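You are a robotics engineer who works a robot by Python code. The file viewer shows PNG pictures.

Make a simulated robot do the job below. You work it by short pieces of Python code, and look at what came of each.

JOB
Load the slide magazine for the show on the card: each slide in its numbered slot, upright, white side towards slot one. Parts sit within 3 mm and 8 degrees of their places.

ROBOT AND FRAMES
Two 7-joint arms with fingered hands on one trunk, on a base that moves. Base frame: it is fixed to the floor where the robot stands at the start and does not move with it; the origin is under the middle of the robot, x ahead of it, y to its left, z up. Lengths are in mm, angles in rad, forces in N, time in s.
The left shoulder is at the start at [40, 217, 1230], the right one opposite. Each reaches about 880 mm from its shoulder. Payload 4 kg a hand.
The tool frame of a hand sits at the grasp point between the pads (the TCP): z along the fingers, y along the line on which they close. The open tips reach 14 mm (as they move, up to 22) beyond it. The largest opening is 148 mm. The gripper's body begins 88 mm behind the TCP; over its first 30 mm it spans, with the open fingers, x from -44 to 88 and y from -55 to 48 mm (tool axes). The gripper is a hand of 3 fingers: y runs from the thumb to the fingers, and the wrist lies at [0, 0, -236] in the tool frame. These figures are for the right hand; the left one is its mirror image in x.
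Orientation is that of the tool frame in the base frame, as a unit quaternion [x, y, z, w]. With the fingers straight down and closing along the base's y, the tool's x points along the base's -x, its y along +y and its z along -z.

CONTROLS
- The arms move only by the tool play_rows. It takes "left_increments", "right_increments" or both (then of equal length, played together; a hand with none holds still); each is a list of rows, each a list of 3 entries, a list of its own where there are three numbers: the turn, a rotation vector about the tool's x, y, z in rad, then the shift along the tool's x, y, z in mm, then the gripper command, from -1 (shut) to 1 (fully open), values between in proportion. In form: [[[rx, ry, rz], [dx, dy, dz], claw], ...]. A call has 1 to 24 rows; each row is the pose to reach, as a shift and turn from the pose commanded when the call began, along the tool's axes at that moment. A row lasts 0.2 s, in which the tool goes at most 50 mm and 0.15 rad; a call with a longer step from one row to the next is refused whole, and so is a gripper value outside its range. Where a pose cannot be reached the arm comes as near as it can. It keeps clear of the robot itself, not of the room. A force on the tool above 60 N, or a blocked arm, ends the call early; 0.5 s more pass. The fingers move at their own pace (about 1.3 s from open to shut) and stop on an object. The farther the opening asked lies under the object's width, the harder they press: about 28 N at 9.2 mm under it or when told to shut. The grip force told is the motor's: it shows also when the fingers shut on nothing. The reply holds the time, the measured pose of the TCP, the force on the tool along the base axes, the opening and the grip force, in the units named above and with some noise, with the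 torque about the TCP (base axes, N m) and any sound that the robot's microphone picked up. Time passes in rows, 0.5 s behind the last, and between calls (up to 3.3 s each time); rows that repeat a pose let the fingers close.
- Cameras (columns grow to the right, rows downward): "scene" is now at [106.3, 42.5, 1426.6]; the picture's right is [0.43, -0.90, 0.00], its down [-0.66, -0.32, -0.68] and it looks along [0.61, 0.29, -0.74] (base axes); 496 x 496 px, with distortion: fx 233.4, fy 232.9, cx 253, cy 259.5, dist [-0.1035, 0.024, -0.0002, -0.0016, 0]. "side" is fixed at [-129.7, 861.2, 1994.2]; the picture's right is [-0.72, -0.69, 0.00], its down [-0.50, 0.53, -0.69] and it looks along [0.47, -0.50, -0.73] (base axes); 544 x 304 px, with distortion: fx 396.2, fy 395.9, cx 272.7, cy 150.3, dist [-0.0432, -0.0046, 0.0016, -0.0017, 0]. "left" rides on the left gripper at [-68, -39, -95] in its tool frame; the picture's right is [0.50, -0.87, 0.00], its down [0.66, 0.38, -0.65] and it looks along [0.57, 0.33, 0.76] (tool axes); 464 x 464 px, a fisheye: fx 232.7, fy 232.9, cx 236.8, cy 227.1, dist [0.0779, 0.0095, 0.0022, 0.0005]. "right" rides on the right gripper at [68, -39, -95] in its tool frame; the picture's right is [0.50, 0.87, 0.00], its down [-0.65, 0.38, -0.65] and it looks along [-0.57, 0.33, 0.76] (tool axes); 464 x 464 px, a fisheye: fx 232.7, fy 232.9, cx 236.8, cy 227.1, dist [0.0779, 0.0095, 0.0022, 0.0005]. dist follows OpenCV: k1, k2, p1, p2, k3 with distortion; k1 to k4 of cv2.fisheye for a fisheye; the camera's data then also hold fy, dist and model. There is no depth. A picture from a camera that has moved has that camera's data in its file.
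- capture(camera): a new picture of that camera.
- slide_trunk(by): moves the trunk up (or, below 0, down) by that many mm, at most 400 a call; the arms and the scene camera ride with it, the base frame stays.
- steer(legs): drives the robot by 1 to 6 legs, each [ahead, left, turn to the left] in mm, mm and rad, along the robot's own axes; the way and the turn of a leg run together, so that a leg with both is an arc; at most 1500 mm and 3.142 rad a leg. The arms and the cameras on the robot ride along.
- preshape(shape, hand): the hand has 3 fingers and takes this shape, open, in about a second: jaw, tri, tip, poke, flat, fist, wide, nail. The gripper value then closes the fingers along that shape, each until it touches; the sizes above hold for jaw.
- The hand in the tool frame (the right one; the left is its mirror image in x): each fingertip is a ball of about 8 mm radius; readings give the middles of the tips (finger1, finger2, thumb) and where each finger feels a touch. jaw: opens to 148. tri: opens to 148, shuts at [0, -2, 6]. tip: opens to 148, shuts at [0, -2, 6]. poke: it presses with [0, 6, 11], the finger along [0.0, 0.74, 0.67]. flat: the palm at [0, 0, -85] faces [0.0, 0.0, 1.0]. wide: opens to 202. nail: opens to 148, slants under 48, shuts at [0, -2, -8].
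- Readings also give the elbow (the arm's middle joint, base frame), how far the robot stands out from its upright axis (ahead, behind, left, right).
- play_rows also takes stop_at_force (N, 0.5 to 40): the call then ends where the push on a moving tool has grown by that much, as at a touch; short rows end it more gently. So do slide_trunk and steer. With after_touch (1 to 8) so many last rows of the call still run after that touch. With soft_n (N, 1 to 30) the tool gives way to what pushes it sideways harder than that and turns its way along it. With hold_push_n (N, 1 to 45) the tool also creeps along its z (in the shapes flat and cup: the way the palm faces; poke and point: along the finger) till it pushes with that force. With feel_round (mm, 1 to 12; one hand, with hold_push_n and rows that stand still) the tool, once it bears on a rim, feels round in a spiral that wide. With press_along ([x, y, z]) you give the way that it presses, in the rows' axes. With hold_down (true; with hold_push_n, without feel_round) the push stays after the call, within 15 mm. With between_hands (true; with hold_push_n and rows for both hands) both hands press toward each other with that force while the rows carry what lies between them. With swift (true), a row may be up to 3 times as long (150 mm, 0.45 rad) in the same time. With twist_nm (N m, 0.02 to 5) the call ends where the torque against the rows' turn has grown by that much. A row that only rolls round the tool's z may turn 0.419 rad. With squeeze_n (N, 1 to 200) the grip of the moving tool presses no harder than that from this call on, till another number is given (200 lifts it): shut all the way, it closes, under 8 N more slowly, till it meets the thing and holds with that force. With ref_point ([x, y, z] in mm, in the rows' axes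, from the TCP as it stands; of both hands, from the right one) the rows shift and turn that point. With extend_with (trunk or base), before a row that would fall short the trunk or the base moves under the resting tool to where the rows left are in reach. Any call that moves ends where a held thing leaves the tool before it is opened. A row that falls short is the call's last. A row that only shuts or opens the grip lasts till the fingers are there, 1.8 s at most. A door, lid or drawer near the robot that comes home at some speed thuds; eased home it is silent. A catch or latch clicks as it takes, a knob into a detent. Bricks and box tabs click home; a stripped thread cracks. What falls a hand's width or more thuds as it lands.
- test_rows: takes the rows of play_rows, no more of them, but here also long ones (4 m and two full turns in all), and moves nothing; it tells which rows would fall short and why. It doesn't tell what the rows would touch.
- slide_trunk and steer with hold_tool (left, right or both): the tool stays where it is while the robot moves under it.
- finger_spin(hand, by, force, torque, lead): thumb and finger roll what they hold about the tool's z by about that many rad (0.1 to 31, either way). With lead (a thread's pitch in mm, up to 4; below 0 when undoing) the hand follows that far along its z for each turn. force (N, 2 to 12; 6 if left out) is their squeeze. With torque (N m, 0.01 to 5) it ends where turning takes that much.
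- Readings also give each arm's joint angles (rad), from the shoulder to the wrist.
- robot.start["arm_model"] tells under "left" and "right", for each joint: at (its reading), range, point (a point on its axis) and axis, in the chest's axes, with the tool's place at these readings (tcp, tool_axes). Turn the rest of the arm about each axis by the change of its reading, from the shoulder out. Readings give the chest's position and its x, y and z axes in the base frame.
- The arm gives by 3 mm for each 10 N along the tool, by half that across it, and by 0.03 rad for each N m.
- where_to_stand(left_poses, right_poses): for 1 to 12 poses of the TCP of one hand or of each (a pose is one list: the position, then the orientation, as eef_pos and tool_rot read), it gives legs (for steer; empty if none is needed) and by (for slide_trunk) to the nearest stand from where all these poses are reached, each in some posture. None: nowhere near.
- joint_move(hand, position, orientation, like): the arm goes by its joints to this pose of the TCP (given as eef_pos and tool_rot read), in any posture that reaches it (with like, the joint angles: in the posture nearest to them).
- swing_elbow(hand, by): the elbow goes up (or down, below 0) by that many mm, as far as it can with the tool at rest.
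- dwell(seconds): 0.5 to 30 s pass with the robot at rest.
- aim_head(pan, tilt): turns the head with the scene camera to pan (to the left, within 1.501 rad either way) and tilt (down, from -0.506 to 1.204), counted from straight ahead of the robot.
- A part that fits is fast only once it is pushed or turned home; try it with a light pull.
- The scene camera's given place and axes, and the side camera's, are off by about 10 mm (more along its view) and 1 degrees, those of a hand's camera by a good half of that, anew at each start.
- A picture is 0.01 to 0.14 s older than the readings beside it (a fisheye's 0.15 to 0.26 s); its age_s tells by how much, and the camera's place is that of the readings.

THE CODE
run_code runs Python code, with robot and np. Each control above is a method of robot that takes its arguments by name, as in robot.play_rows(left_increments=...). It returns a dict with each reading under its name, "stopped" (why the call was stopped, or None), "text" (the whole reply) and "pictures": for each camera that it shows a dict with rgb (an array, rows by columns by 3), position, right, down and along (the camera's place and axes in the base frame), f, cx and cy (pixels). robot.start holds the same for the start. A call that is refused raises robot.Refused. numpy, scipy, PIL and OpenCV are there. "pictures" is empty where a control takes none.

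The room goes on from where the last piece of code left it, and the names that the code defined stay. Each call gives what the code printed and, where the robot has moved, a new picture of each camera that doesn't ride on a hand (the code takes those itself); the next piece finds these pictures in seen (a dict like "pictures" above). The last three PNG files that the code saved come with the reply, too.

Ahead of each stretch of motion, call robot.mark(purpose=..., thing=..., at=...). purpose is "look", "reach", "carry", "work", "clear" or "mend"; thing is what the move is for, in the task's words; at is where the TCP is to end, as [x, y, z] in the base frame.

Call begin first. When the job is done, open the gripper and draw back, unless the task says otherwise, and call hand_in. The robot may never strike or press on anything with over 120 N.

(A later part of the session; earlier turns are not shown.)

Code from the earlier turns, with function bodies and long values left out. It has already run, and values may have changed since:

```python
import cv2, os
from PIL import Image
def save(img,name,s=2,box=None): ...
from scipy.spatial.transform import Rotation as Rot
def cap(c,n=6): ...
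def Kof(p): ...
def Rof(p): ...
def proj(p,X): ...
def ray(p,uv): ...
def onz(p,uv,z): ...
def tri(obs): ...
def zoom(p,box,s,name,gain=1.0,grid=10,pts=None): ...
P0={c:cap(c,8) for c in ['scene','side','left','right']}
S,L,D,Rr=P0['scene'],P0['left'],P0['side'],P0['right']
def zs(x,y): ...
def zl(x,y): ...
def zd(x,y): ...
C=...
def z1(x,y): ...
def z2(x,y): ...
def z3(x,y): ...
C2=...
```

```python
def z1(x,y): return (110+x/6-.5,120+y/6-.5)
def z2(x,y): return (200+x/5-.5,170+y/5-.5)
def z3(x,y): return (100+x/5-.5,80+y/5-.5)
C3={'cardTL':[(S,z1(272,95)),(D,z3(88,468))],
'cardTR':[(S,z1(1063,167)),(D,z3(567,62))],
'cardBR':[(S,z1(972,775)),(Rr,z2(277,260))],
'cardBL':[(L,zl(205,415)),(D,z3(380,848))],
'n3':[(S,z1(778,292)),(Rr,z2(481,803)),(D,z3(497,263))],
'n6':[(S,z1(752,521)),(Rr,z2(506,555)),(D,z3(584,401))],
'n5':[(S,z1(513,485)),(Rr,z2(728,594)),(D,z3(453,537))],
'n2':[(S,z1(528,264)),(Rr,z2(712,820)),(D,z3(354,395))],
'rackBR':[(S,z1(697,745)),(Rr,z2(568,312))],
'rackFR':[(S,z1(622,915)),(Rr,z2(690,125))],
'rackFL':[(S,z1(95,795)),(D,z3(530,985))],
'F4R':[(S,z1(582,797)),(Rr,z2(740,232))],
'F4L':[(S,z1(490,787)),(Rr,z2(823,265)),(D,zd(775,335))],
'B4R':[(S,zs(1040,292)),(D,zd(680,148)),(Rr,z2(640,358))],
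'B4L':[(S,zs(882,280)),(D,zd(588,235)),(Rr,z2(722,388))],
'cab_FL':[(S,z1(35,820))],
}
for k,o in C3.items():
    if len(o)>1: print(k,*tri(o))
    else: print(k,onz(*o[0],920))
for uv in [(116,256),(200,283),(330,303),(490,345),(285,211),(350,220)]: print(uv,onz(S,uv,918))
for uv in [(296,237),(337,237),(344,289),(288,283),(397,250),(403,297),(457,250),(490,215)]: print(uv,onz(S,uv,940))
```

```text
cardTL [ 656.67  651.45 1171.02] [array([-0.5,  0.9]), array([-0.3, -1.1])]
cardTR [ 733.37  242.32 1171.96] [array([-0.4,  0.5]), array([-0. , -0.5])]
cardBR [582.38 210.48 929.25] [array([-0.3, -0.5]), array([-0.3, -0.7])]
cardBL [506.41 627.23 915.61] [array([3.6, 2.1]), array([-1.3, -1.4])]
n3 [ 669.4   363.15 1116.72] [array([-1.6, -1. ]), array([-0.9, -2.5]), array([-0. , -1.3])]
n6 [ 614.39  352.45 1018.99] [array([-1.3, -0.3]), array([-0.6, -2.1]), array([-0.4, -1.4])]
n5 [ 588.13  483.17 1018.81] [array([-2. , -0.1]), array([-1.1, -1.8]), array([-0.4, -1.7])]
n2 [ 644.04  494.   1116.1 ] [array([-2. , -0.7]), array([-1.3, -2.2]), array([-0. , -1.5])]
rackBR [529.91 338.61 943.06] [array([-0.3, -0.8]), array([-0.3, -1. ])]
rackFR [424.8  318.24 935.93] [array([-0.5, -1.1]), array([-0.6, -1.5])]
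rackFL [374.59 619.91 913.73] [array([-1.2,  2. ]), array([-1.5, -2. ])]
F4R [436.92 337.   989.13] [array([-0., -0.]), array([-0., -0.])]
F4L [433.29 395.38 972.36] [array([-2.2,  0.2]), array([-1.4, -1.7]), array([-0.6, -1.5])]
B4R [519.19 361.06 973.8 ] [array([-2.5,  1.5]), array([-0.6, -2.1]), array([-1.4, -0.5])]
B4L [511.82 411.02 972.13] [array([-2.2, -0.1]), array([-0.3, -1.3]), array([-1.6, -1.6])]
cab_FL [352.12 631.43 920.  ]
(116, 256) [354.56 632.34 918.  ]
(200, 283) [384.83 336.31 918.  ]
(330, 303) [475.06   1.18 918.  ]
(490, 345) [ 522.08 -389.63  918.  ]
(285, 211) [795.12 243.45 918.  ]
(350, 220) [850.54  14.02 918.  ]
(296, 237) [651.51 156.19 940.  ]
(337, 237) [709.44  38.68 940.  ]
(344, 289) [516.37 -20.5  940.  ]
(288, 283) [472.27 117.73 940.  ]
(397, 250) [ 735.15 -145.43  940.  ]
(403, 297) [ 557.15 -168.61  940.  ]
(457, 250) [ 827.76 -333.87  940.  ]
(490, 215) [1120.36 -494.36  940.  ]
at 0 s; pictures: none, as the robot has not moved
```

```python
def Rdown(yaw):
    # tool z down, tool y along heading yaw
    y=np.array([np.cos(yaw),np.sin(yaw),0]); z=np.array([0,0,-1.]); return np.c_[np.cross(y,z),y,z]
def quat(R): return Rot.from_matrix(R).as_quat().tolist()
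yawc=np.radians(10.5)
sl={'Orchard':(492,531),'Harbour':(428,441),'Lavender':(519,385),'Dunes':(476,604),'Farm':(441,369),'Meadow':(397,587)}
slots=[(541+14.8*i*np.cos(yawc),-82+14.8*i*np.sin(yawc)) for i in range(8)]
for yw in [yawc,yawc+np.pi]:
    poses=[[x,y,968]+quat(Rdown(yw)) for x,y in sl.values()]+[[*slots[i],z]+quat(Rdown(yw)) for i in (0,5) for z in (975,1050)]
    print(robot.where_to_stand(left_poses=poses)['text'])
    print(robot.where_to_stand(right_poses=poses)['text'])
AM=robot.start['arm_model']
def fk(hand,q):
    m=AM[hand]; R=np.eye(3); t=np.zeros(3); pts=[]
    for i in range(7):
        a=np.array(m['axis'][i]); a=a/np.linalg.norm(a); p=np.array(m['point'][i])
        pts.append(R@p+t)
        Ri=Rot.from_rotvec(a*(q[i]-m['at'][i])).as_matrix(); ti=p-Ri@p
        t=R@ti+t; R=R@Ri
    return R@np.array(m['tcp'])+t, R@np.array(m['tool_axes']).T, np.array(pts)
print(fk('left',AM['left']['at']))
from scipy.optimize import least_squares
def ik(hand,p,R,q0,w=3.0):
    rg=np.array(AM[hand]['range'])
    def f(q):
        t,Rt,_=fk(hand,q)
        return np.r_[t-p,300*Rot.from_matrix(Rt@R.T).as_rotvec(),w*(q-q0)]
    s=least_squares(f,np.clip(q0,rg[:,0]+1e-3,rg[:,1]-1e-3),bounds=(rg[:,0],rg[:,1]))
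    return s.x,np.linalg.norm(s.fun[:6])
q0=np.array(AM['left']['at'])
for base in [(0,0,0),(90,-30,0.18),(100,-80,0.18),(90,-30,0)]:
  print('base',base)
  Rb=Rot.from_euler('z',base[2]).as_matrix()
  for yw,dq in [(yawc,-1.3),(yawc+np.pi,1.7)]:
    q=q0.copy(); q[6]+=dq
    for nm,(x,y) in [('Mead',sl['Meadow']),('Dun',sl['Dunes']),('Orch',sl['Orchard']),('Farm',sl['Farm']),('s1',slots[0]),('s6',slots[5])]:
        p=Rb.T@(np.array([x-base[0],y-base[1],975.]))-np.array([4.1,2.1,1229.2])
        q,e=ik('left',p,Rb.T@Rdown(yw),q)
        print('  ',round(np.degrees(yw)),nm,q,round(e,1),fk('left',q)[2][3])
```

```text
legs: [[150.0, 0.0, 0.0]]
by: 100.0
legs: [[75.0, 375.0, 0.0], [0.0, 0.0, 0.262]]
by: 0.0
legs: [[150.0, 0.0, 0.0]]
by: 100.0
legs: [[75.0, 375.0, 0.0], [0.0, 0.0, 0.262]]
by: 0.0
(array([280.4, 431.3, -93.6]), array([[-1.  , -0.  ,  0.01],
       [-0.  ,  1.  ,  0.  ],
       [-0.01,  0.  , -1.  ]]), array([[ 36. , 143.8,   1.2],
       [ 36. , 214. ,   1.4],
       [ 24.9, 315.8,  40.2],
       [ 28.2, 554.1, 137.5],
       [118.4, 530.3, 147.5],
       [278.8, 430.8, 142. ],
       [279.2, 430.9,  87. ]]))
base (0, 0, 0)
   10 Mead [-0.52  2.04 -0.07  1.7  -1.57  1.05 -3.  ] 41.8 [143.04 540.71 128.12]
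   10 Dun [-0.83  2.09  0.25  1.49 -1.57  1.08 -3.  ] 65.6 [193.66 527.35 107.31]
   10 Orch [-0.94  2.13  0.44  1.5  -1.57  1.19 -3.  ] 35.7 [217.11 516.35 101.63]
   10 Farm [-0.9   2.22  0.5   1.9  -1.63  1.17 -2.59] 0.0 [235.37 494.83 126.49]
   10 s1 [-1.15  2.57  1.07  1.99 -1.65  0.99 -1.92] 210.0 [334.45 390.5  119.92]
   10 s6 [-1.15  2.57  1.04  1.86 -1.61  0.96 -2.04] 227.0 [334.55 390.86 119.12]
   190 Mead [-0.64  1.92  0.19  1.5  -1.61  1.34 -0.2 ] 0.1 [136.49 555.39  88.65]
   190 Dun [-1.04  2.12  0.42  1.08 -1.34  1.35 -0.43] 0.1 [224.38 518.19  80.45]
   190 Orch [-1.    2.18  0.43  1.3  -1.38  1.27 -0.16] 0.0 [235.15 505.99  98.05]
   190 Farm [-0.89  2.24  0.48  1.9  -1.61  1.14  0.55] 0.1 [236.68 491.98 130.7 ]
   190 s1 [-1.15  2.57  1.07  1.99 -1.65  0.99  1.23] 210.0 [334.45 390.5  119.92]
   190 s6 [-1.15  2.57  1.04  1.86 -1.61  0.96  1.1 ] 227.0 [334.55 390.86 119.12]
base (90, -30, 0.18)
   10 Mead [-0.59  2.12 -0.03  1.79 -1.57  0.96 -3.  ] 47.9 [166.09 525.77 143.28]
   10 Dun [-0.85  2.17  0.25  1.59 -1.57  1.01 -3.  ] 67.6 [214.76 510.71 120.85]
   10 Orch [-0.93  2.2   0.43  1.62 -1.57  1.13 -3.  ] 35.7 [232.3  501.59 115.5 ]
   10 Farm [-0.88  2.27  0.49  2.04 -1.66  1.1  -2.57] 0.1 [242.82 483.04 139.61]
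   10 s1 [-1.15  2.57  1.13  2.19 -1.7   0.97 -1.87] 223.9 [334.2  389.83 121.52]
   10 s6 [-1.15  2.57  1.11  2.07 -1.66  0.95 -1.99] 238.5 [334.31 390.11 120.83]
   190 Mead [-0.7   1.97  0.24  1.57 -1.58  1.29 -0.26] 0.1 [154.67 546.78  98.52]
   190 Dun [-1.03  2.17  0.44  1.21 -1.36  1.31 -0.44] 0.1 [236.04 507.68  90.85]
   190 Orch [-0.98  2.22  0.45  1.43 -1.41  1.23 -0.16] 0.0 [243.88 496.03 108.68]
   190 Farm [-0.89  2.26  0.51  2.04 -1.68  1.12  0.57] 0.1 [241.87 485.59 136.01]
   190 s1 [-1.15  2.57  1.13  2.19 -1.7   0.97  1.28] 223.9 [334.2  389.83 121.52]
   190 s6 [-1.15  2.57  1.11  2.07 -1.66  0.95  1.15] 238.5 [334.31 390.11 120.82]
base (100, -80, 0.18)
   10 Mead [-0.57  2.12 -0.14  1.75 -1.57  0.87 -3.  ] 71.1 [161.54 526.74 145.24]
   10 Dun [-0.82  2.16  0.16  1.56 -1.57  0.93 -3.  ] 89.8 [207.09 514.89 121.62]
   10 Orch [-0.87  2.18  0.31  1.6  -1.57  1.05 -3.  ] 57.7 [220.12 508.03 119.33]
   10 Farm [-0.79  2.23  0.34  1.98 -1.59  1.07 -2.75] 0.0 [218.85 497.25 144.9 ]
   10 s1 [-1.15  2.57  1.11  2.18 -1.71  1.03 -1.9 ] 183.4 [334.3  390.07 120.92]
   10 s6 [-1.15  2.57  1.08  2.04 -1.67  1.   -2.04] 199.2 [334.41 390.37 120.21]
   190 Mead [-0.74  1.96  0.24  1.38 -1.52  1.33 -0.47] 0.2 [155.04 549.14  89.56]
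   190 Dun [-1.11  2.17  0.45  0.98 -1.29  1.37 -0.67] 0.1 [242.78 507.61  74.21]
   190 Orch [-1.01  2.19  0.43  1.28 -1.37  1.27 -0.35] 0.1 [238.51 503.63  98.18]
   190 Farm [-0.83  2.16  0.44  1.97 -1.67  1.17  0.39] 0.1 [212.5  509.6  126.82]
   190 s1 [-1.15  2.57  1.11  2.18 -1.71  1.03  1.24] 183.4 [334.3  390.07 120.91]
   190 s6 [-1.15  2.57  1.08  2.04 -1.67  1.    1.1 ] 199.1 [334.41 390.37 120.21]
base (90, -30, 0)
   10 Mead [-0.15  2.06 -0.57  1.87 -1.57  0.89 -3.  ] 46.2 [ 83.68 543.08 155.31]
   10 Dun [-0.46  2.04 -0.2   1.68 -1.57  0.97 -3.  ] 63.0 [133.53 542.21 131.87]
   10 Orch [-0.56  2.04  0.01  1.72 -1.57  1.09 -3.  ] 29.9 [149.43 539.36 126.02]
   10 Farm [-0.56  2.12  0.11  2.17 -1.71  1.06 -2.5 ] 0.1 [163.43 524.04 149.37]
   10 s1 [-1.15  2.57  1.09  2.13 -1.71  1.05 -1.78] 164.0 [334.39 390.31 120.35]
   10 s6 [-1.15  2.57  1.06  1.99 -1.66  1.04 -1.94] 172.5 [334.5  390.7  119.47]
   190 Mead [ 0.23  1.81 -0.6   1.66 -1.76  1.42 -0.27] 0.1 [ 43.96 572.42  77.05]
   190 Dun [ 0.83  1.41 -0.74  1.35 -2.37  2.01 -0.6 ] 0.2 [109.52 571.11 -34.9 ]
   190 Orch [ 0.82  1.37 -0.73  1.57 -2.41  2.07 -0.38] 0.0 [119.93 567.67 -44.65]
   190 Farm [ 0.73  1.32 -0.66  2.17 -2.44  2.17  0.18] 0.1 [126.85 562.91 -63.84]
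   190 s1 [ 1.25  0.05 -1.21  1.62 -2.84  2.46  0.68] 0.1 [ 387.29  205.8  -102.29]
   190 s6 [ 1.3   0.03 -1.19  1.32 -2.81  2.35  0.5 ] 0.0 [391.82 198.91 -84.56]
at 0 s; pictures: scene, side
```

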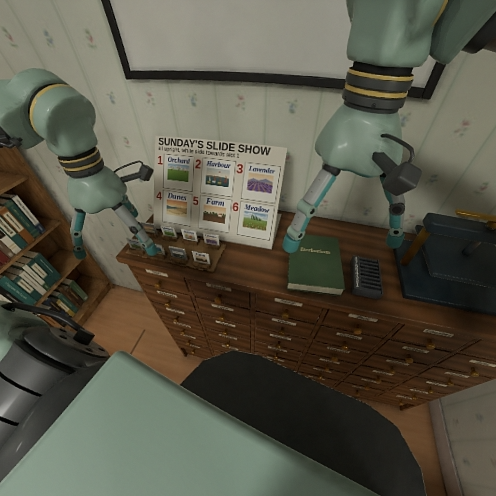

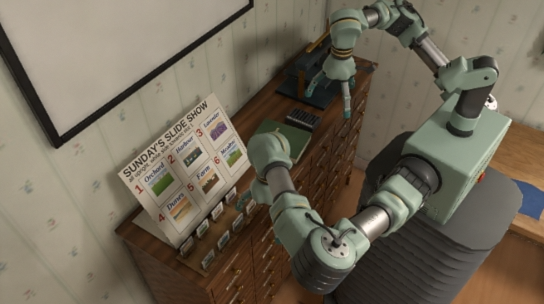

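```python
def ik_sw(hand,p,R,ez,q0):
    rg=np.array(AM[hand]['range'])
    def f(q):
        t,Rt,pts=fk(hand,q)
        return np.r_[t-p,300*Rot.from_matrix(Rt@R.T).as_rotvec(),0.3*(pts[3][2]-ez)]
    lo=rg[:,0].copy(); hi=rg[:,1].copy(); lo[6]=-6; hi[6]=6
    s=least_squares(f,np.clip(q0,lo+1e-3,hi-1e-3),bounds=(lo,hi))
    return s.x,np.linalg.norm(s.fun[:6])
for base,tz in [((100,-30,0.18),0),((100,-60,0.18),0),((100,-60,0.18),-80),((100,-30,0.0),0)]:
  print('base',base,tz)
  Rb=Rot.from_euler('z',base[2]).as_matrix()
  for ez in (-50,50):
    for nm,(x,y) in [('Dun',sl['Dunes']),('Mead',sl['Meadow']),('Orch',sl['Orchard']),('Harb',sl['Harbour']),('Farm',sl['Farm']),('s1',slots[0]),('s6',slots[5])]:
        p=Rb.T@(np.array([x-base[0],y-base[1],975.]))-np.array([4.1,2.1,1229.2+tz])
        q,e=ik_sw('left',p,Rb.T@Rdown(yawc+np.pi),ez-tz,np.array([1.3,0.8,-1.1,1.6,-2.3,2.1,0]))
        print('  ',ez,nm,q,round(e,1),fk('left',q)[2][3])
```

```text
base (100, -30, 0.18) 0
   -50 Dun [ 1.17  1.15 -1.01  1.25 -2.51  2.11 -0.68] 0.0 [202.34 536.38 -50.  ]
   -50 Mead [ 0.78  1.35 -0.67  1.6  -2.44  2.1  -0.55] 0.0 [121.39 566.59 -50.  ]
   -50 Orch [ 1.2   1.13 -1.09  1.48 -2.46  2.1  -0.42] 0.0 [209.52 532.58 -50.  ]
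   -50 Harb [ 1.09  1.24 -1.04  1.97 -2.39  2.09 -0.04] 0.0 [168.74 551.61 -50.  ]
   -50 Farm [ 1.22  1.12 -1.19  2.08 -2.38  2.09  0.21] 0.0 [212.13 531.14 -50.  ]
   -50 s1 [ 1.41 -0.11 -1.44  1.48 -2.46  2.1   0.86] 0.0 [391.91 143.93 -50.  ]
   -50 s6 [ 1.41 -0.17 -1.37  1.15 -2.54  2.12  0.56] 0.0 [387.44 124.18 -50.  ]
   50 Dun [ 1.95  1.12 -2.27  1.25 -1.74  1.54 -0.42] 0.0 [209.39 533.06  50.  ]
   50 Mead [ 2.29  1.34 -2.54  1.6  -1.87  1.55 -0.29] 0.0 [128.11 565.26  50.  ]
   50 Orch [ 1.92  1.11 -2.18  1.48 -1.84  1.55 -0.16] 0.0 [215.84 529.47  50.  ]
   50 Harb [ 2.02  1.23 -2.22  1.97 -1.97  1.57  0.22] 0.0 [175.34 549.34  50.  ]
   50 Farm [ 1.9   1.1  -2.08  2.08 -2.    1.57  0.47] 0.0 [218.59 527.89  50.  ]
   50 s1 [ 1.73 -0.13 -1.84  1.48 -1.84  1.55  1.12] 0.0 [390.85 136.99  50.  ]
   50 s6 [ 1.74 -0.19 -1.93  1.15 -1.69  1.53  0.82] 0.0 [385.64 116.02  50.  ]
base (100, -60, 0.18) 0
   -50 Dun [ 1.19  1.12 -0.98  1.1  -2.56  2.12 -0.81] 0.0 [212.2 531.1 -50. ]
   -50 Mead [ 0.82  1.34 -0.69  1.47 -2.46  2.1  -0.67] 0.0 [126.83 565.22 -50.  ]
   -50 Orch [ 1.2   1.12 -1.06  1.36 -2.48  2.11 -0.53] 0.0 [210.73 531.91 -50.  ]
   -50 Harb [ 1.04  1.27 -0.98  1.89 -2.4   2.1  -0.14] 0.0 [159.47 555.12 -50.  ]
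   -50 Farm [ 1.18  1.17 -1.14  2.02 -2.39  2.09  0.1 ] 0.0 [197.01 539.08 -50.  ]
   -50 s1 [ 1.42 -0.03 -1.44  1.56 -2.44  2.1   0.86] 0.0 [396.45 173.36 -50.  ]
   -50 s6 [ 1.41 -0.08 -1.38  1.23 -2.51  2.11  0.56] 0.0 [393.76 154.09 -50.  ]
   50 Dun [ 1.93  1.09 -2.32  1.1  -1.66  1.53 -0.55] 0.0 [219.94 527.1   50.  ]
   50 Mead [ 2.25  1.32 -2.53  1.47 -1.83  1.55 -0.41] 0.0 [133.72 563.75  50.  ]
   50 Orch [ 1.92  1.1  -2.21  1.36 -1.79  1.54 -0.27] 0.0 [217.29 528.64  50.  ]
   50 Harb [ 2.06  1.25 -2.26  1.89 -1.95  1.56  0.12] 0.0 [166.02 553.06  50.  ]
   50 Farm [ 1.94  1.15 -2.12  2.02 -1.99  1.57  0.37] 0.0 [203.48 536.2   50.  ]
   50 s1 [ 1.72 -0.05 -1.83  1.56 -1.86  1.55  1.12] 0.0 [395.99 166.48  50.  ]
   50 s6 [ 1.73 -0.11 -1.91  1.23 -1.74  1.54  0.82] 0.0 [392.74 146.29  50.  ]
base (100, -60, 0.18) -80
   -50 Dun [ 1.74  1.15 -1.64  1.08 -2.25  2.07 -0.77] 0.0 [211.6  534.28  30.  ]
   -50 Mead [ 1.95  1.39 -1.85  1.45 -2.21  2.07 -0.64] 0.0 [126.69 567.83  30.  ]
   -50 Orch [ 1.74  1.15 -1.63  1.35 -2.22  2.07 -0.5 ] 0.0 [210.97 534.62  30.  ]
   -50 Harb [ 1.81  1.3  -1.68  1.87 -2.16  2.06 -0.11] 0.0 [160.59 557.36  30.  ]
   -50 Farm [ 1.74  1.19 -1.59  2.   -2.14  2.06  0.13] 0.0 [198.69 541.03  30.  ]
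   -50 s1 [ 1.64 -0.03 -1.46  1.55 -2.2   2.07  0.89] 0.0 [398.99 173.62  30.  ]
   -50 s6 [ 1.64 -0.08 -1.47  1.21 -2.24  2.07  0.6 ] 0.0 [396.47 155.19  30.  ]
   50 Dun [ 2.2   1.01 -2.57  1.08 -1.56  1.63 -0.64] 1.1 [217.04 515.3  104.65]
   50 Mead [ 2.46  1.28 -2.57  1.44 -1.89  1.8  -0.53] 4.1 [130.76 559.07  79.97]
   50 Orch [ 2.27  0.99 -2.57  1.35 -1.58  1.56 -0.35] 0.4 [214.46 510.96 120.47]
   50 Harb [ 2.47  1.15 -2.57  1.87 -1.77  1.61  0.04] 1.3 [157.82 540.26 115.15]
   50 Farm [ 2.37  1.05 -2.45  2.   -1.73  1.54  0.3 ] 0.0 [190.66 520.2  130.  ]
   50 s1 [ 1.95 -0.06 -1.87  1.55 -1.6   1.52  1.04] 0.0 [375.26 163.37 130.  ]
   50 s6 [ 1.97 -0.14 -2.05  1.21 -1.41  1.5   0.73] 0.0 [369.83 135.11 130.  ]
base (100, -30, 0.0) 0
   -50 Dun [ 0.55  1.39 -0.4   1.38 -2.48  2.11 -0.65] 0.0 [101.12 570.89 -50.  ]
   -50 Mead [ 2.43  1.77 -2.31  1.69 -2.42  2.1  -0.57] 0.0 [ 18.02 576.35 -50.  ]
   -50 Orch [ 0.67  1.37 -0.56  1.61 -2.44  2.1  -0.39] 0.0 [110.51 569.04 -50.  ]
   -50 Harb [ 0.02  1.42  0.03  2.08 -2.38  2.09 -0.03] 0.0 [ 67.56 575.41 -50.  ]
   -50 Farm [ 0.77  1.36 -0.74  2.2  -2.37  2.09  0.24] 0.0 [117.85 567.42 -50.  ]
   -50 s1 [ 1.42  0.1  -1.44  1.66 -2.43  2.1   1.01] 0.0 [398.67 220.87 -50.  ]
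   -50 s6 [ 1.41  0.08 -1.39  1.37 -2.48  2.11  0.73] 0.0 [398.74 213.87 -50.  ]
   50 Dun [ 2.33  1.42 -2.57  1.38 -1.9   1.63 -0.42] 1.4 [105.95 572.13  34.39]
   50 Mead [ 0.62  1.76 -0.89  1.69 -1.9   1.56 -0.31] 0.0 [ 24.78 577.    50.  ]
   50 Orch [ 2.33  1.37 -2.57  1.61 -1.91  1.58 -0.14] 0.5 [116.51 568.83  44.43]
   50 Harb [-0.17  1.72 -0.03  2.08 -2.    1.57  0.23] 0.0 [ 74.79 575.09  50.  ]
   50 Farm [ 2.3   1.35 -2.49  2.2  -2.03  1.57  0.5 ] 0.0 [125.35 565.98  50.  ]
   50 s1 [ 1.72  0.08 -1.84  1.66 -1.89  1.56  1.27] 0.0 [399.11 214.08  50.  ]
   50 s6 [ 1.73  0.06 -1.89  1.37 -1.8   1.54  0.99] 0.0 [399.03 206.59  50.  ]
at 0 s; pictures: none, as the robot has not moved
```

```python
robot.mark(purpose='reach',thing='Orchard slide',at=[492,531,1030])
r=robot.steer(legs=[[96,-59,0.18]])
print(r['text'])
ST=r
P1={c:cap(c,8) for c in ['scene','left','right']}
zoom(P1['scene'],(0,100,496,400),2,'a.png',1.2,0)
zoom(P1['left'],(0,0,464,464),2,'b.png',1.2,0)
zoom(P1['right'],(0,0,464,464),2,'c.png',1.2,0)
```

```text
clock: 2.1
left_eef_pos: [305.1, 431.6, 1132.1]
left_tool_rot: [-0.091, 0.996, -0.002, 0.001]
left_contact_force: [-0.3, 0.0, 0.2]
left_moment: [-0.02, 0.02, 0.0]
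left_opening: 148.1
left_finger_force: 0.1
left_shape: jaw
left_fingertips: [[-70.9, 40.6, 5.6], [70.9, 41.0, 6.2], [-0.4, -82.2, 5.9]]
left_joint angles: [0.279, 1.946, -0.065, 2.197, -1.738, 1.866, -1.609]
left_elbow: [33.8, 501.6, 1365.9]
right_eef_pos: [464.5, 65.2, 1243.0]
right_tool_rot: [-0.091, 0.996, -0.001, 0.001]
right_contact_force: [-0.2, 0.4, -0.2]
right_moment: [-0.01, 0.01, 0.01]
right_opening: 147.8
right_finger_force: 0.0
right_shape: jaw
right_fingertips: [[70.6, 42.0, 6.2], [-70.4, 41.3, 6.2], [0.1, -81.7, 5.9]]
right_joint angles: [2.068, 0.103, -1.375, 1.609, -1.843, 2.217, 2.391]
right_elbow: [496.5, -206.3, 1408.0]
trunk travel left (down, up): [-400.0, 106.0]
robot x, y, heading: [104.2, -50.2, 0.183]
stands out: [460.0, 276.0, 640.0, 283.0]
chest position: [102.8, -46.1, 1229.1]
chest axes: [[0.9837, 0.18, -0.0019], [-0.18, 0.9837, -0.0029], [0.0014, 0.0032, 1.0]]
head pan, tilt: [0.449, 0.826]
at 2 s; pictures: scene, side, a.png, b.png, c.png
```

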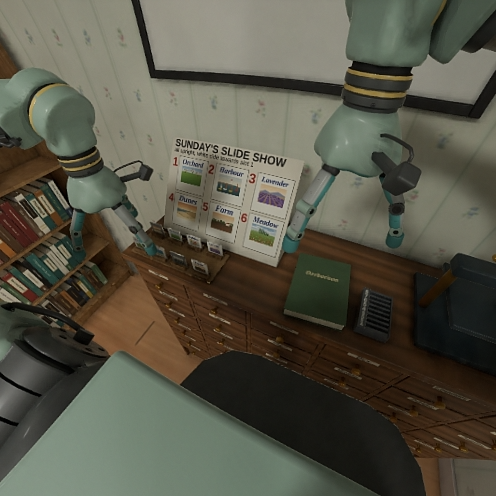

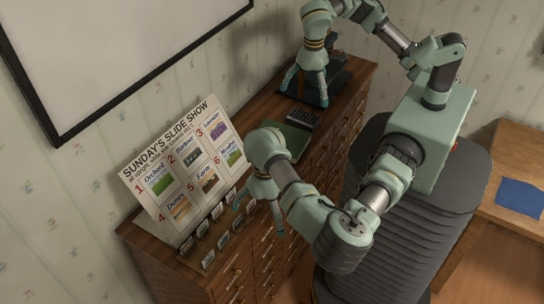

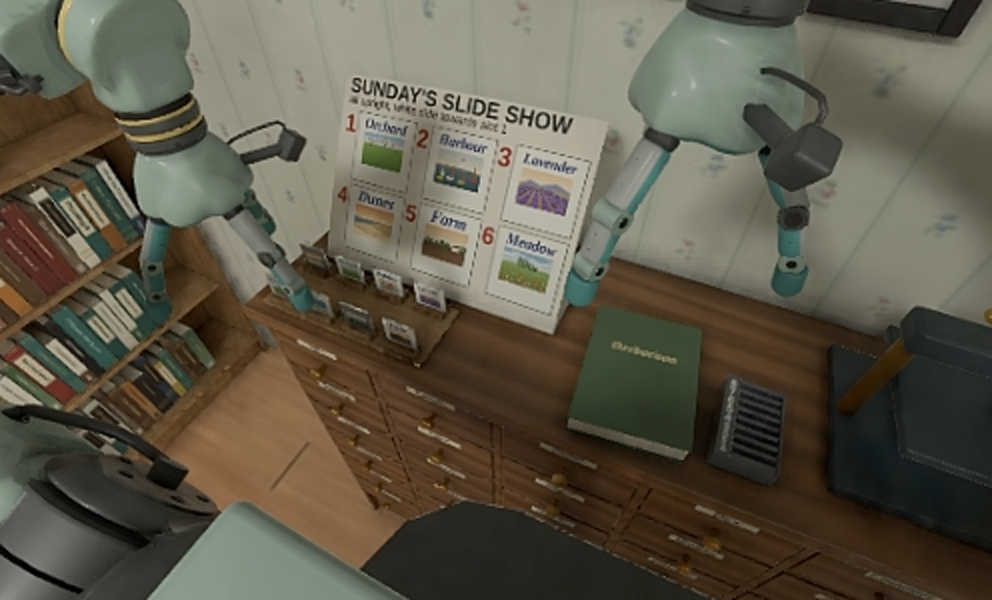

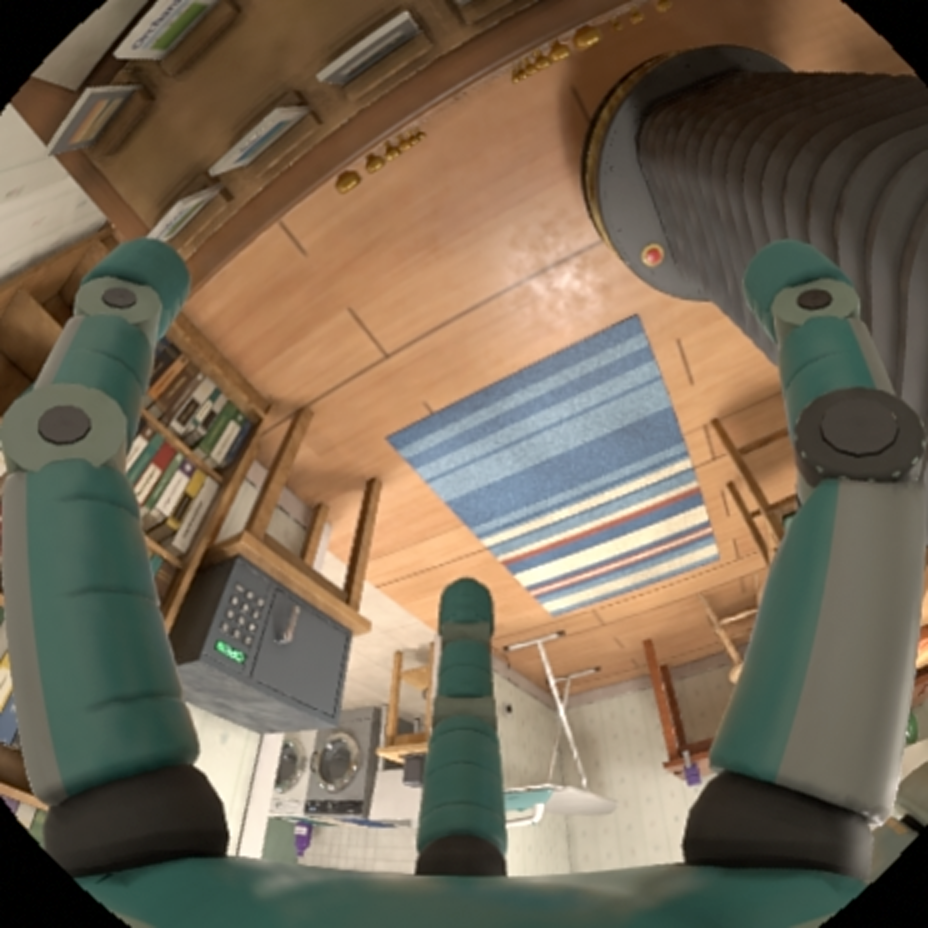

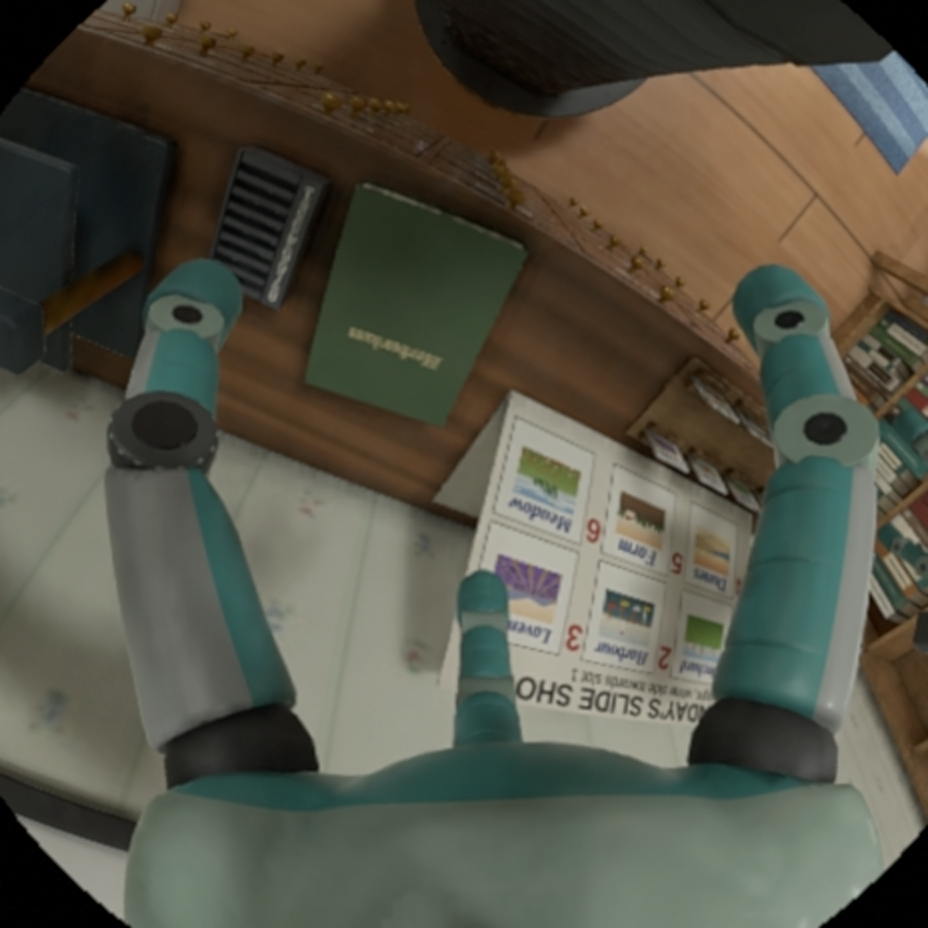

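```python
from scipy.spatial.transform import Slerp
def pose(r,h): return np.array(r[h+'_eef_pos'],float),Rot.from_quat(r[h+'_tool_rot']).as_matrix()
def state(n=6):
    rs=[robot.capture(camera='side') for _ in range(n)]
    return rs
r=robot.capture(camera='side'); print(r.keys())
CMD={h:pose(ST,h) for h in('left','right')}
GRIP={'left':1.0,'right':1.0}
def rows_of(h,ps,Rs,gs):
    p0,R0=CMD[h]
    return [[Rot.from_matrix(R0.T@R).as_rotvec().tolist(),(R0.T@(np.array(p)-p0)).tolist(),float(g)] for p,R,g in zip(ps,Rs,gs)]
def ease(n):
    t=np.arange(1,n+1)/n
    return 0.5*t+0.5*(3*t**2-2*t**3)
def line(h,p1,R1,g1=None,n=None,v=40,w=0.11):
    p0,R0=CMD[h]; g0=GRIP[h]; g1=g0 if g1 is None else g1
    p1=np.array(p1,float); rv=Rot.from_matrix(R1@R0.T).as_rotvec()
    if n is None: n=max(1,int(np.ceil(1.25*max(np.linalg.norm(p1-p0)/v,np.linalg.norm(rv)/w))))
    s=ease(n)
    return [p0+(p1-p0)*t for t in s],[Rot.from_rotvec(rv*t).as_matrix()@R0 for t in s],[g0+(g1-g0)*t for t in s]
def brief(r,h='left'):
    p,R=pose(r,h)
    print('t',r['clock'],'stop',r['stopped'],'pos',p,'err',p-CMD[h][0],'roterr deg',np.degrees(Rot.from_matrix(R@CMD[h][1].T).as_rotvec()),'F',r[h+'_contact_force'],'open',r[h+'_opening'],'ff',r[h+'_finger_force'])
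    print('  tips',r[h+'_fingertips'],'q',r[h+'_joint angles'],'elbow',r[h+'_elbow'])
    extra=[l for l in r['text'].split('\n') if not any(l.startswith(k) for k in('clock','left_eef','left_tool','left_contact','left_moment','left_opening','left_finger_force','left_shape','left_fingertips','left_joint','left_elbow','right_','trunk travel','robot x','stands','chest','head pan'))]
    if extra: print('  ',extra)
def play(paths,**kw):
    global ST
    a={h+'_increments':rows_of(h,*pp) for h,pp in paths.items()}
    r=robot.play_rows(**a,**kw); ST=r
    for h,pp in paths.items():
        CMD[h]=(np.array(pp[0][-1],float),pp[1][-1]); GRIP[h]=pp[2][-1]
        brief(r,h)
        if r['stopped']: CMD[h]=pose(r,h)
    return r
CP=np.array(ST['chest position']); CA=np.array(ST['chest axes']).T
def w2c(p,R): return CA.T@(np.array(p)-CP),CA.T@R
RB=Rdown(yawc+np.pi); RA=Rdown(yawc)
p,R=w2c([492,531,1035],RB)
qg,e=ik_sw('left',p,R,20,np.array([1.5,1.1,-1.6,1.6,-2.1,1.9,0])); print(qg,e)
q0=np.array(ST['left_joint angles'])
for t in np.linspace(0,1,9):
    a,b,c=fk('left',q0+(qg-q0)*t); print(CP+CA@a,CA@b[:,2],CP+CA@c[3])
# right rest pose
pr=np.array([365,-345,1090.]); Rr_=Rdown(np.radians(100.5))
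def camat(h,p,R,ref):
    s=-1 if h=='left' else 1
    c=dict(ref); pr_,Rr0=pose(ST,h)
    c['position']=p+R@(Rr0.T@(ref['position']-pr_))
    for k in('right','down','along'): c[k]=R@Rr0.T@ref[k]
    return c
c=camat('right',pr,Rr_,P1['right'])
print(2*proj(c,[[524,-44,950],[644,-21,950],[656,-93,950],[533,-113,950]]))
pp=line('right',pr,Rr_)
print(len(pp[0]),robot.test_rows(right_increments=rows_of('right',*pp))['text'])
```

```text
dict_keys(['stopped', 'text', 'taken', 'pictures'])
[ 1.67  1.15 -1.59  1.4  -2.22  2.03 -0.43] 5.892025495266502e-13
[ 300.15  428.22 1133.29] [ 0. -0. -1.] [  30.89  504.57 1364.68]
[ 310.21  456.24 1115.42] [ 0.06 -0.07 -1.  ] [  22.01  516.06 1325.12]
[ 324.7   477.37 1091.84] [ 0.09 -0.13 -0.99] [  26.42  525.32 1287.07]
[ 344.99  491.27 1066.18] [ 0.11 -0.18 -0.98] [  43.04  532.09 1254.18]
[ 370.81  499.13 1042.48] [ 0.11 -0.21 -0.97] [  69.77  536.09 1229.59]
[ 400.63  503.55 1024.46] [ 0.09 -0.21 -0.97] [ 103.71  537.01 1215.68]
[ 432.29  508.   1015.34] [ 0.06 -0.18 -0.98] [ 141.45  534.57 1213.87]
[ 463.5   516.17 1017.92] [ 0.03 -0.11 -0.99] [ 179.37  528.49 1224.57]
[ 492.02  531.04 1035.02] [-0. -0. -1.] [ 213.94  518.59 1247.15]
[[602.97 601.51]
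 [531.58 651.69]
 [476.79 637.46]
 [548.99 581.75]]
15 right hand would fall short: row 10, 11, 12, 13, 14, 15 (row 10: joint 4 at its end (1 is at the shoulder); short by 18.0 mm and 0.0 rad; the last pose is in reach with the trunk moved by -100.0 mm; with extend_with the robot looks for a place from which the rows are in reach)
right fingertips at the last pose, as now bent (base frame): [[288.0, -319.0, 1085.0], [428.0, -293.0, 1084.0], [380.0, -427.0, 1084.0]]
at 2 s; pictures: scene, side
```

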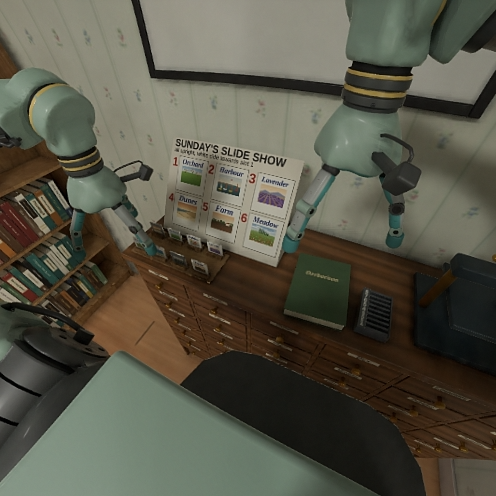

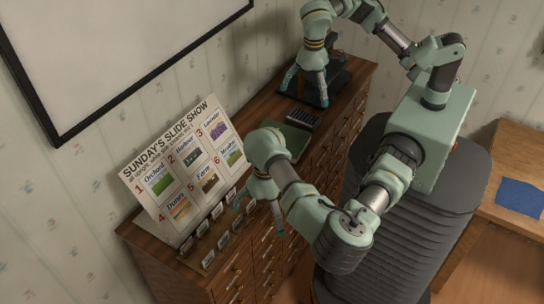

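```python
zoom(P1['scene'],(340,220,496,380),6,'a.png',1.6,10)
zoom(P0['side'],(260,0,400,140),7,'b.png',1.6,10)
zoom(P1['right'],(0,30,180,210),5,'c.png',1.6,10)
```

```text
at 2 s; pictures: a.png, b.png, c.png
```

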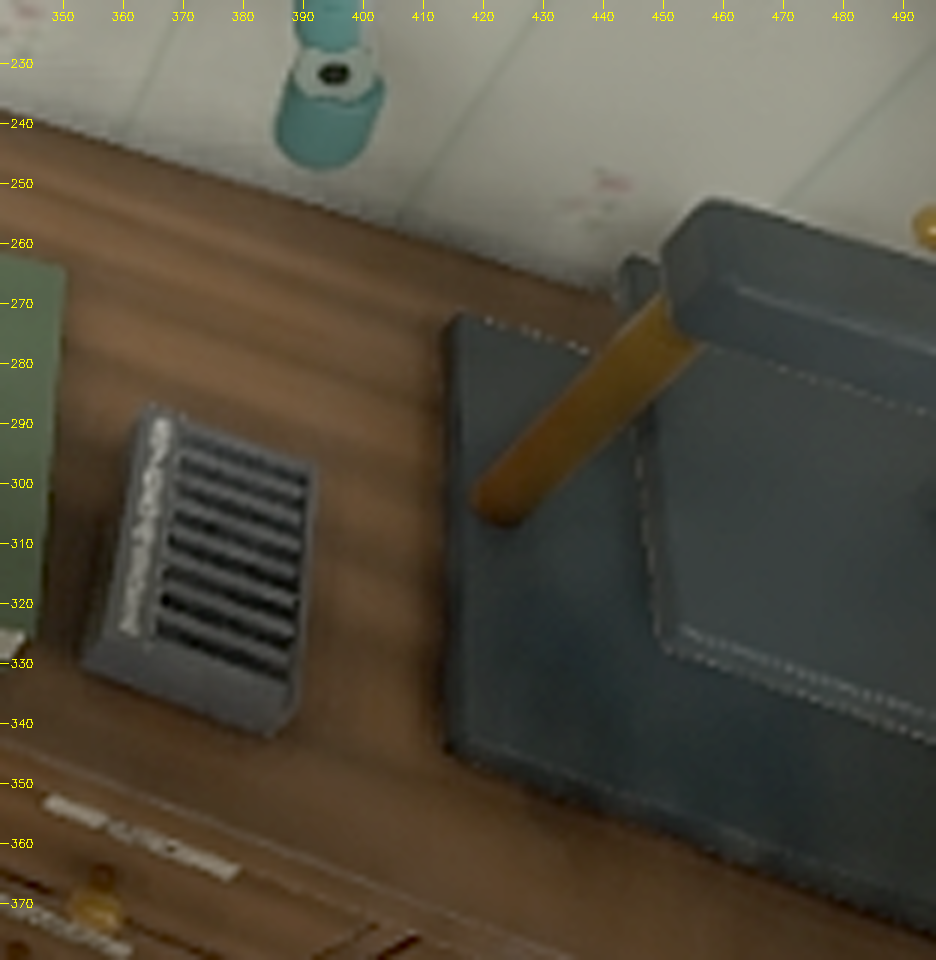

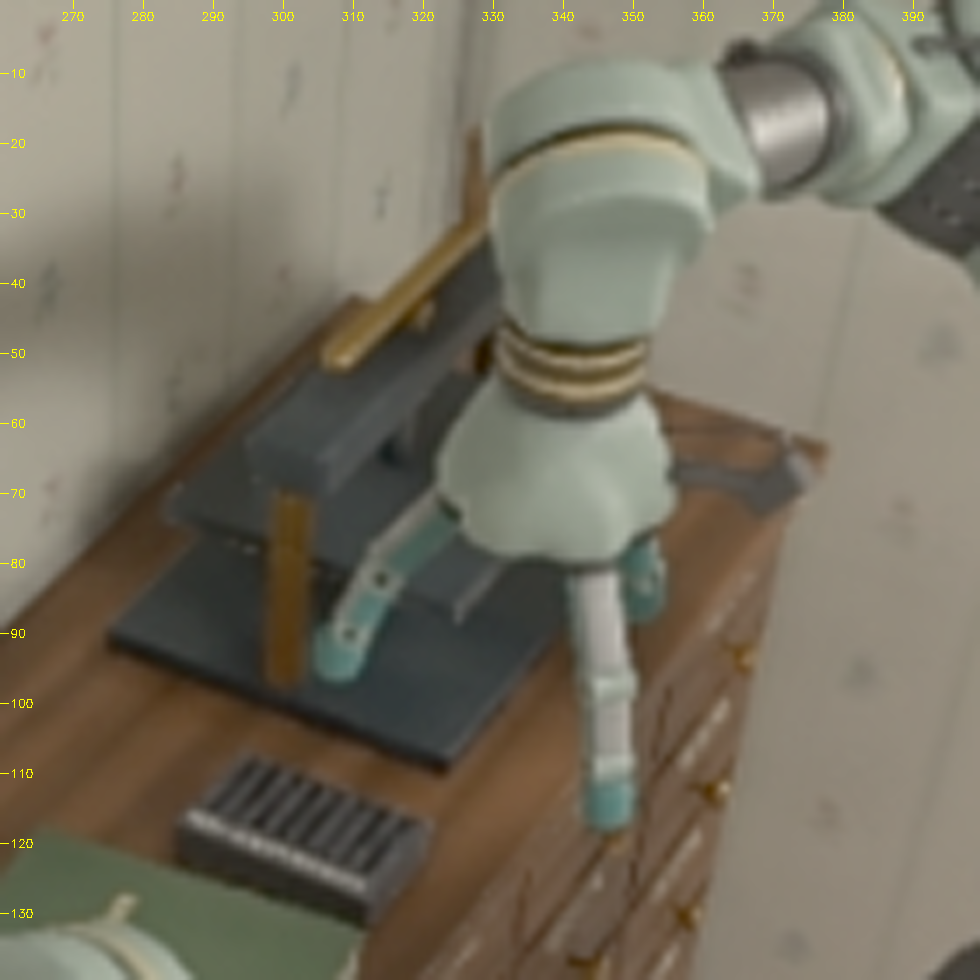

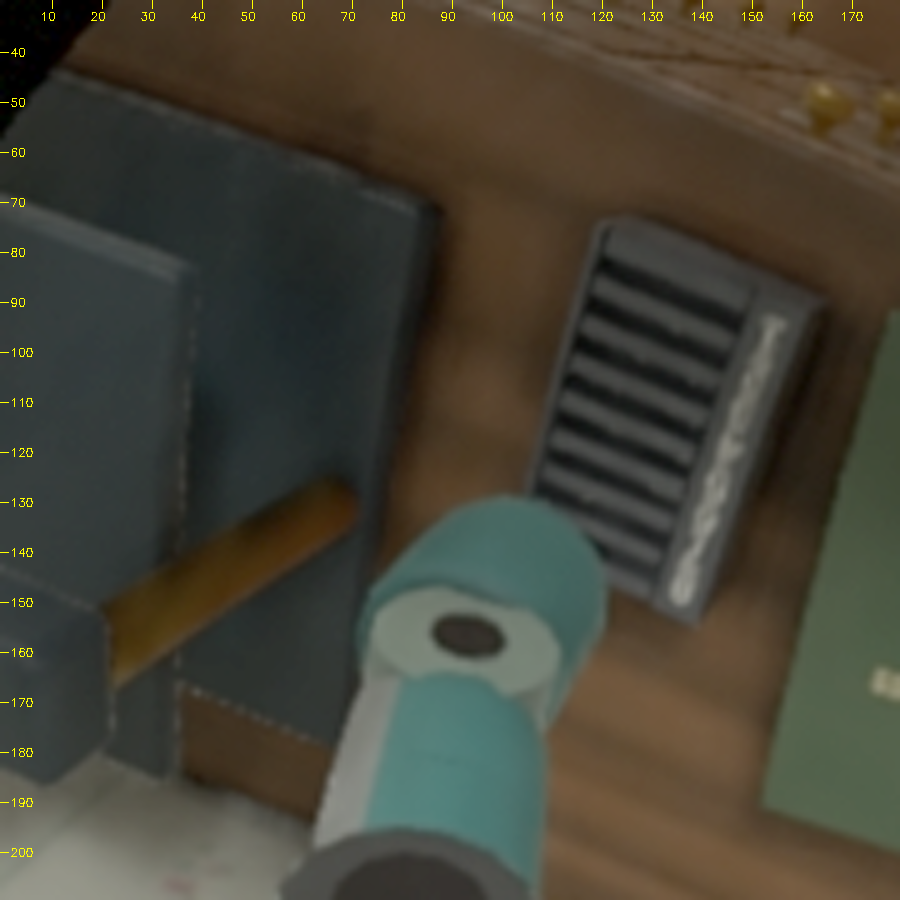

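```python
def z1(x,y): return (340+x/6-.5,220+y/6-.5)
def z2(x,y): return (x/5-.5,30+y/5-.5)
def z3(x,y): return (260+x/7-.5,y/7-.5)
S1,R1=P1['scene'],P1['right']
for k,o in {'beam near-left top':[(S1,z1(730,288)),(D,z3(315,465))],'beam far-left top':[(S1,z1(705,200)),(D,z3(248,437))],
 'platen near-left':[(S1,z1(680,630)),(R1,z2(185,262)),(D,z3(455,605))],'base near-left':[(S1,z1(455,745)),(R1,z2(425,200)),(D,z3(445,760))],
 'handle end':[(S1,z1(925,225)),(D,z3(335,358))],'post foot':[(S1,z1(500,505)),(R1,z2(342,495)),(D,z3(287,675))]}.items(): print(k,*tri(o))
for pr,yw in [((450,-370,1110),110),((440,-380,1130),115),((430,-400,1130),110),((460,-350,1150),115)]:
    pr=np.array(pr,float); Rr_=Rdown(np.radians(yw))
    c=camat('right',pr,Rr_,P1['right'])
    print(pr,yw,(2*proj(c,[[524,-44,950],[644,-21,950],[656,-93,950],[533,-113,950]])).round().tolist())
    pp=line('right',pr,Rr_)
    print(len(pp[0]),robot.test_rows(right_increments=rows_of('right',*pp))['text'])
```

```text
beam near-left top [ 674.54 -164.61 1096.19] [array([ 0.4, -0.3]), array([0. , 0.2])]
beam far-left top [ 714.37 -153.03 1100.05] [array([ 1. , -0.7]), array([0. , 0.6])]
platen near-left [ 593.14 -201.74 1021.67] [array([ 1.4, -0.1]), array([1.8, 1.5]), array([0.5, 0.1])]
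base near-left [ 571.23 -176.46  935.28] [array([2.1, 0.4]), array([2.7, 1.4]), array([ 0.3, -0.1])]
handle end [ 695.09 -202.07 1135.68] [array([ 2.2, -1.1]), array([-0.1,  1. ])]
post foot [ 686.18 -165.34  942.58] [array([0.4, 0.4]), array([1. , 0.2]), array([-0.1, -0.4])]
[ 450. -370. 1110.] 110 [[630.0, 573.0], [542.0, 623.0], [494.0, 602.0], [588.0, 544.0]]
15 every row is in reach
right fingertips at the last pose, as now bent (base frame): [[370.0, -357.0, 1104.0], [503.0, -309.0, 1104.0], [478.0, -449.0, 1104.0]]
[ 440. -380. 1130.] 115 [[593.0, 572.0], [507.0, 617.0], [463.0, 593.0], [555.0, 543.0]]
15 every row is in reach
right fingertips at the last pose, as now bent (base frame): [[359.0, -375.0, 1124.0], [487.0, -315.0, 1124.0], [475.0, -456.0, 1124.0]]
[ 430. -400. 1130.] 110 [[621.0, 576.0], [541.0, 623.0], [496.0, 603.0], [582.0, 551.0]]
15 every row is in reach
right fingertips at the last pose, as now bent (base frame): [[350.0, -387.0, 1124.0], [483.0, -339.0, 1124.0], [459.0, -479.0, 1124.0]]
[ 460. -350. 1150.] 115 [[595.0, 536.0], [508.0, 586.0], [462.0, 559.0], [556.0, 501.0]]
14 every row is in reach
right fingertips at the last pose, as now bent (base frame): [[379.0, -345.0, 1144.0], [508.0, -285.0, 1144.0], [495.0, -426.0, 1144.0]]
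at 2 s; pictures: scene, side
```

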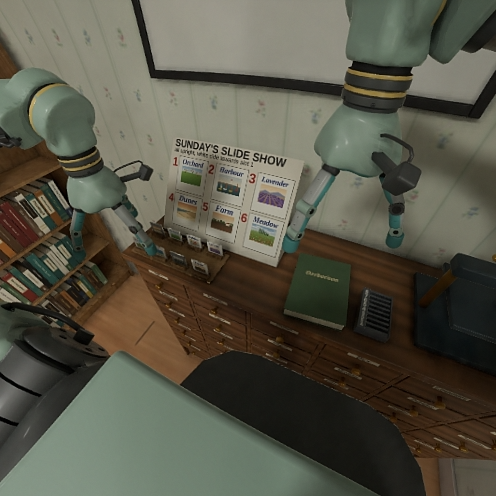

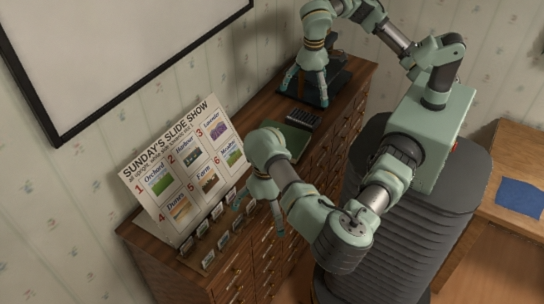

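```python
print('cab right front',onz(D,z3(828,447),918),'right back',onz(D,z3(355,297),918))
print('floor-wall',onz(S,(432,405),0),onz(S,(445,480),0),onz(P0['right'],(72,60),0),onz(P0['right'],(80,5),0))
pr=np.array([465,-350,1110.]); Rr_=Rdown(np.radians(110))
q=np.array(ST['right_joint angles'])
for p,R,g in zip(*line('right',pr,Rr_)):
    q,e=ik('right',*w2c(p,R),q)
print(q,e,CP+CA@fk('right',q)[2][3])
```

```text
cab right front [ 598.37 -628.02  918.  ] right back [ 950.77 -550.22  918.  ]
floor-wall [ 721.62 -777.45    0.  ] [ 401.93 -827.87    0.  ] [ 709.75 -824.78    0.  ] [ 414.69 -863.33    0.  ]
[ 1.99  1.37 -1.58  2.31 -2.05  2.27  1.56] 0.007278151507472205 [ 332.81 -584.72 1271.39]
at 2 s; pictures: none, as the robot has not moved
```

```python
robot.mark(purpose='clear',thing='the way to the slide magazine',at=pr.tolist())
ppR=line('right',pr,Rr_)
G_OPEN=-0.46
ppL=line('left',*CMD['left'],g1=G_OPEN,n=len(ppR[0]))
r=play({'right':ppR,'left':ppL})
P2={c:cap(c,8) for c in ['scene','left','right']}; P2['st']=r
zoom(P2['left'],(0,0,464,464),2,'b.png',1.2,0)
zoom(P2['right'],(0,0,464,464),2,'c.png',1.2,0)
robot.mark(purpose='reach',thing='Orchard slide',at=[492,531,1040])
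pg=np.array([492,531,1045.])
r=robot.joint_move(hand='left',position=pg.tolist(),orientation=quat(RB),like=qg.tolist()); ST=r
CMD['left']=(pg,RB); brief(r)
P3={c:cap(c,8) for c in ['scene','left']}; P3['st']=r
zoom(P3['left'],(0,0,464,464),2,'a.png',1.2,0)
```

```text
t 6.3 stop None pos [ 465.5 -351.7 1111.2] err [ 0.5 -1.7  1.2] roterr deg [-0.02  0.11 -0.19] F [-0.8, -0.2, -0.6] open 147.8 ff 0.1
  tips [[70.6, 42.0, 6.2], [-70.4, 41.3, 6.2], [0.1, -81.7, 5.9]] q [1.981, 1.377, -1.557, 2.321, -2.056, 2.288, 1.56] elbow [332.8, -587.7, 1271.6]
   ["left joints allow a turn about the tool's z of: [1.396, -4.712]", "right joints allow a turn about the tool's z of: [1.396, -4.538]"]
t 6.3 stop None pos [ 304.6  428.6 1132. ] err [-0.5 -3.  -0.1] roterr deg [ 0.1   0.12 -0.  ] F [-0.2, -0.1, 0.0] open 39.7 ff 0.0
  tips [[-23.6, 13.4, 6.0], [23.9, 14.3, 5.8], [-0.1, -28.1, 6.5]] q [0.286, 1.948, -0.07, 2.194, -1.737, 1.868, -1.616] elbow [33.8, 501.6, 1365.9]
   ["left joints allow a turn about the tool's z of: [1.396, -4.712]", "right joints allow a turn about the tool's z of: [1.396, -4.538]"]
t 9.8 stop None pos [ 491.1  530.4 1045.8] err [-0.9 -0.6  0.8] roterr deg [-0.32 -0.03  0.05] F [0.2, 0.1, 0.4] open 39.7 ff 0.0
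  tips [[-23.6, 13.4, 6.0], [23.9, 14.3, 5.8], [-0.1, -28.1, 6.5]] q [1.665, 1.171, -1.545, 1.421, -2.253, 2.077, -0.45] elbow [210.0, 520.7, 1251.2]
at 10 s; pictures: scene, side, b.png, c.png, a.png
```

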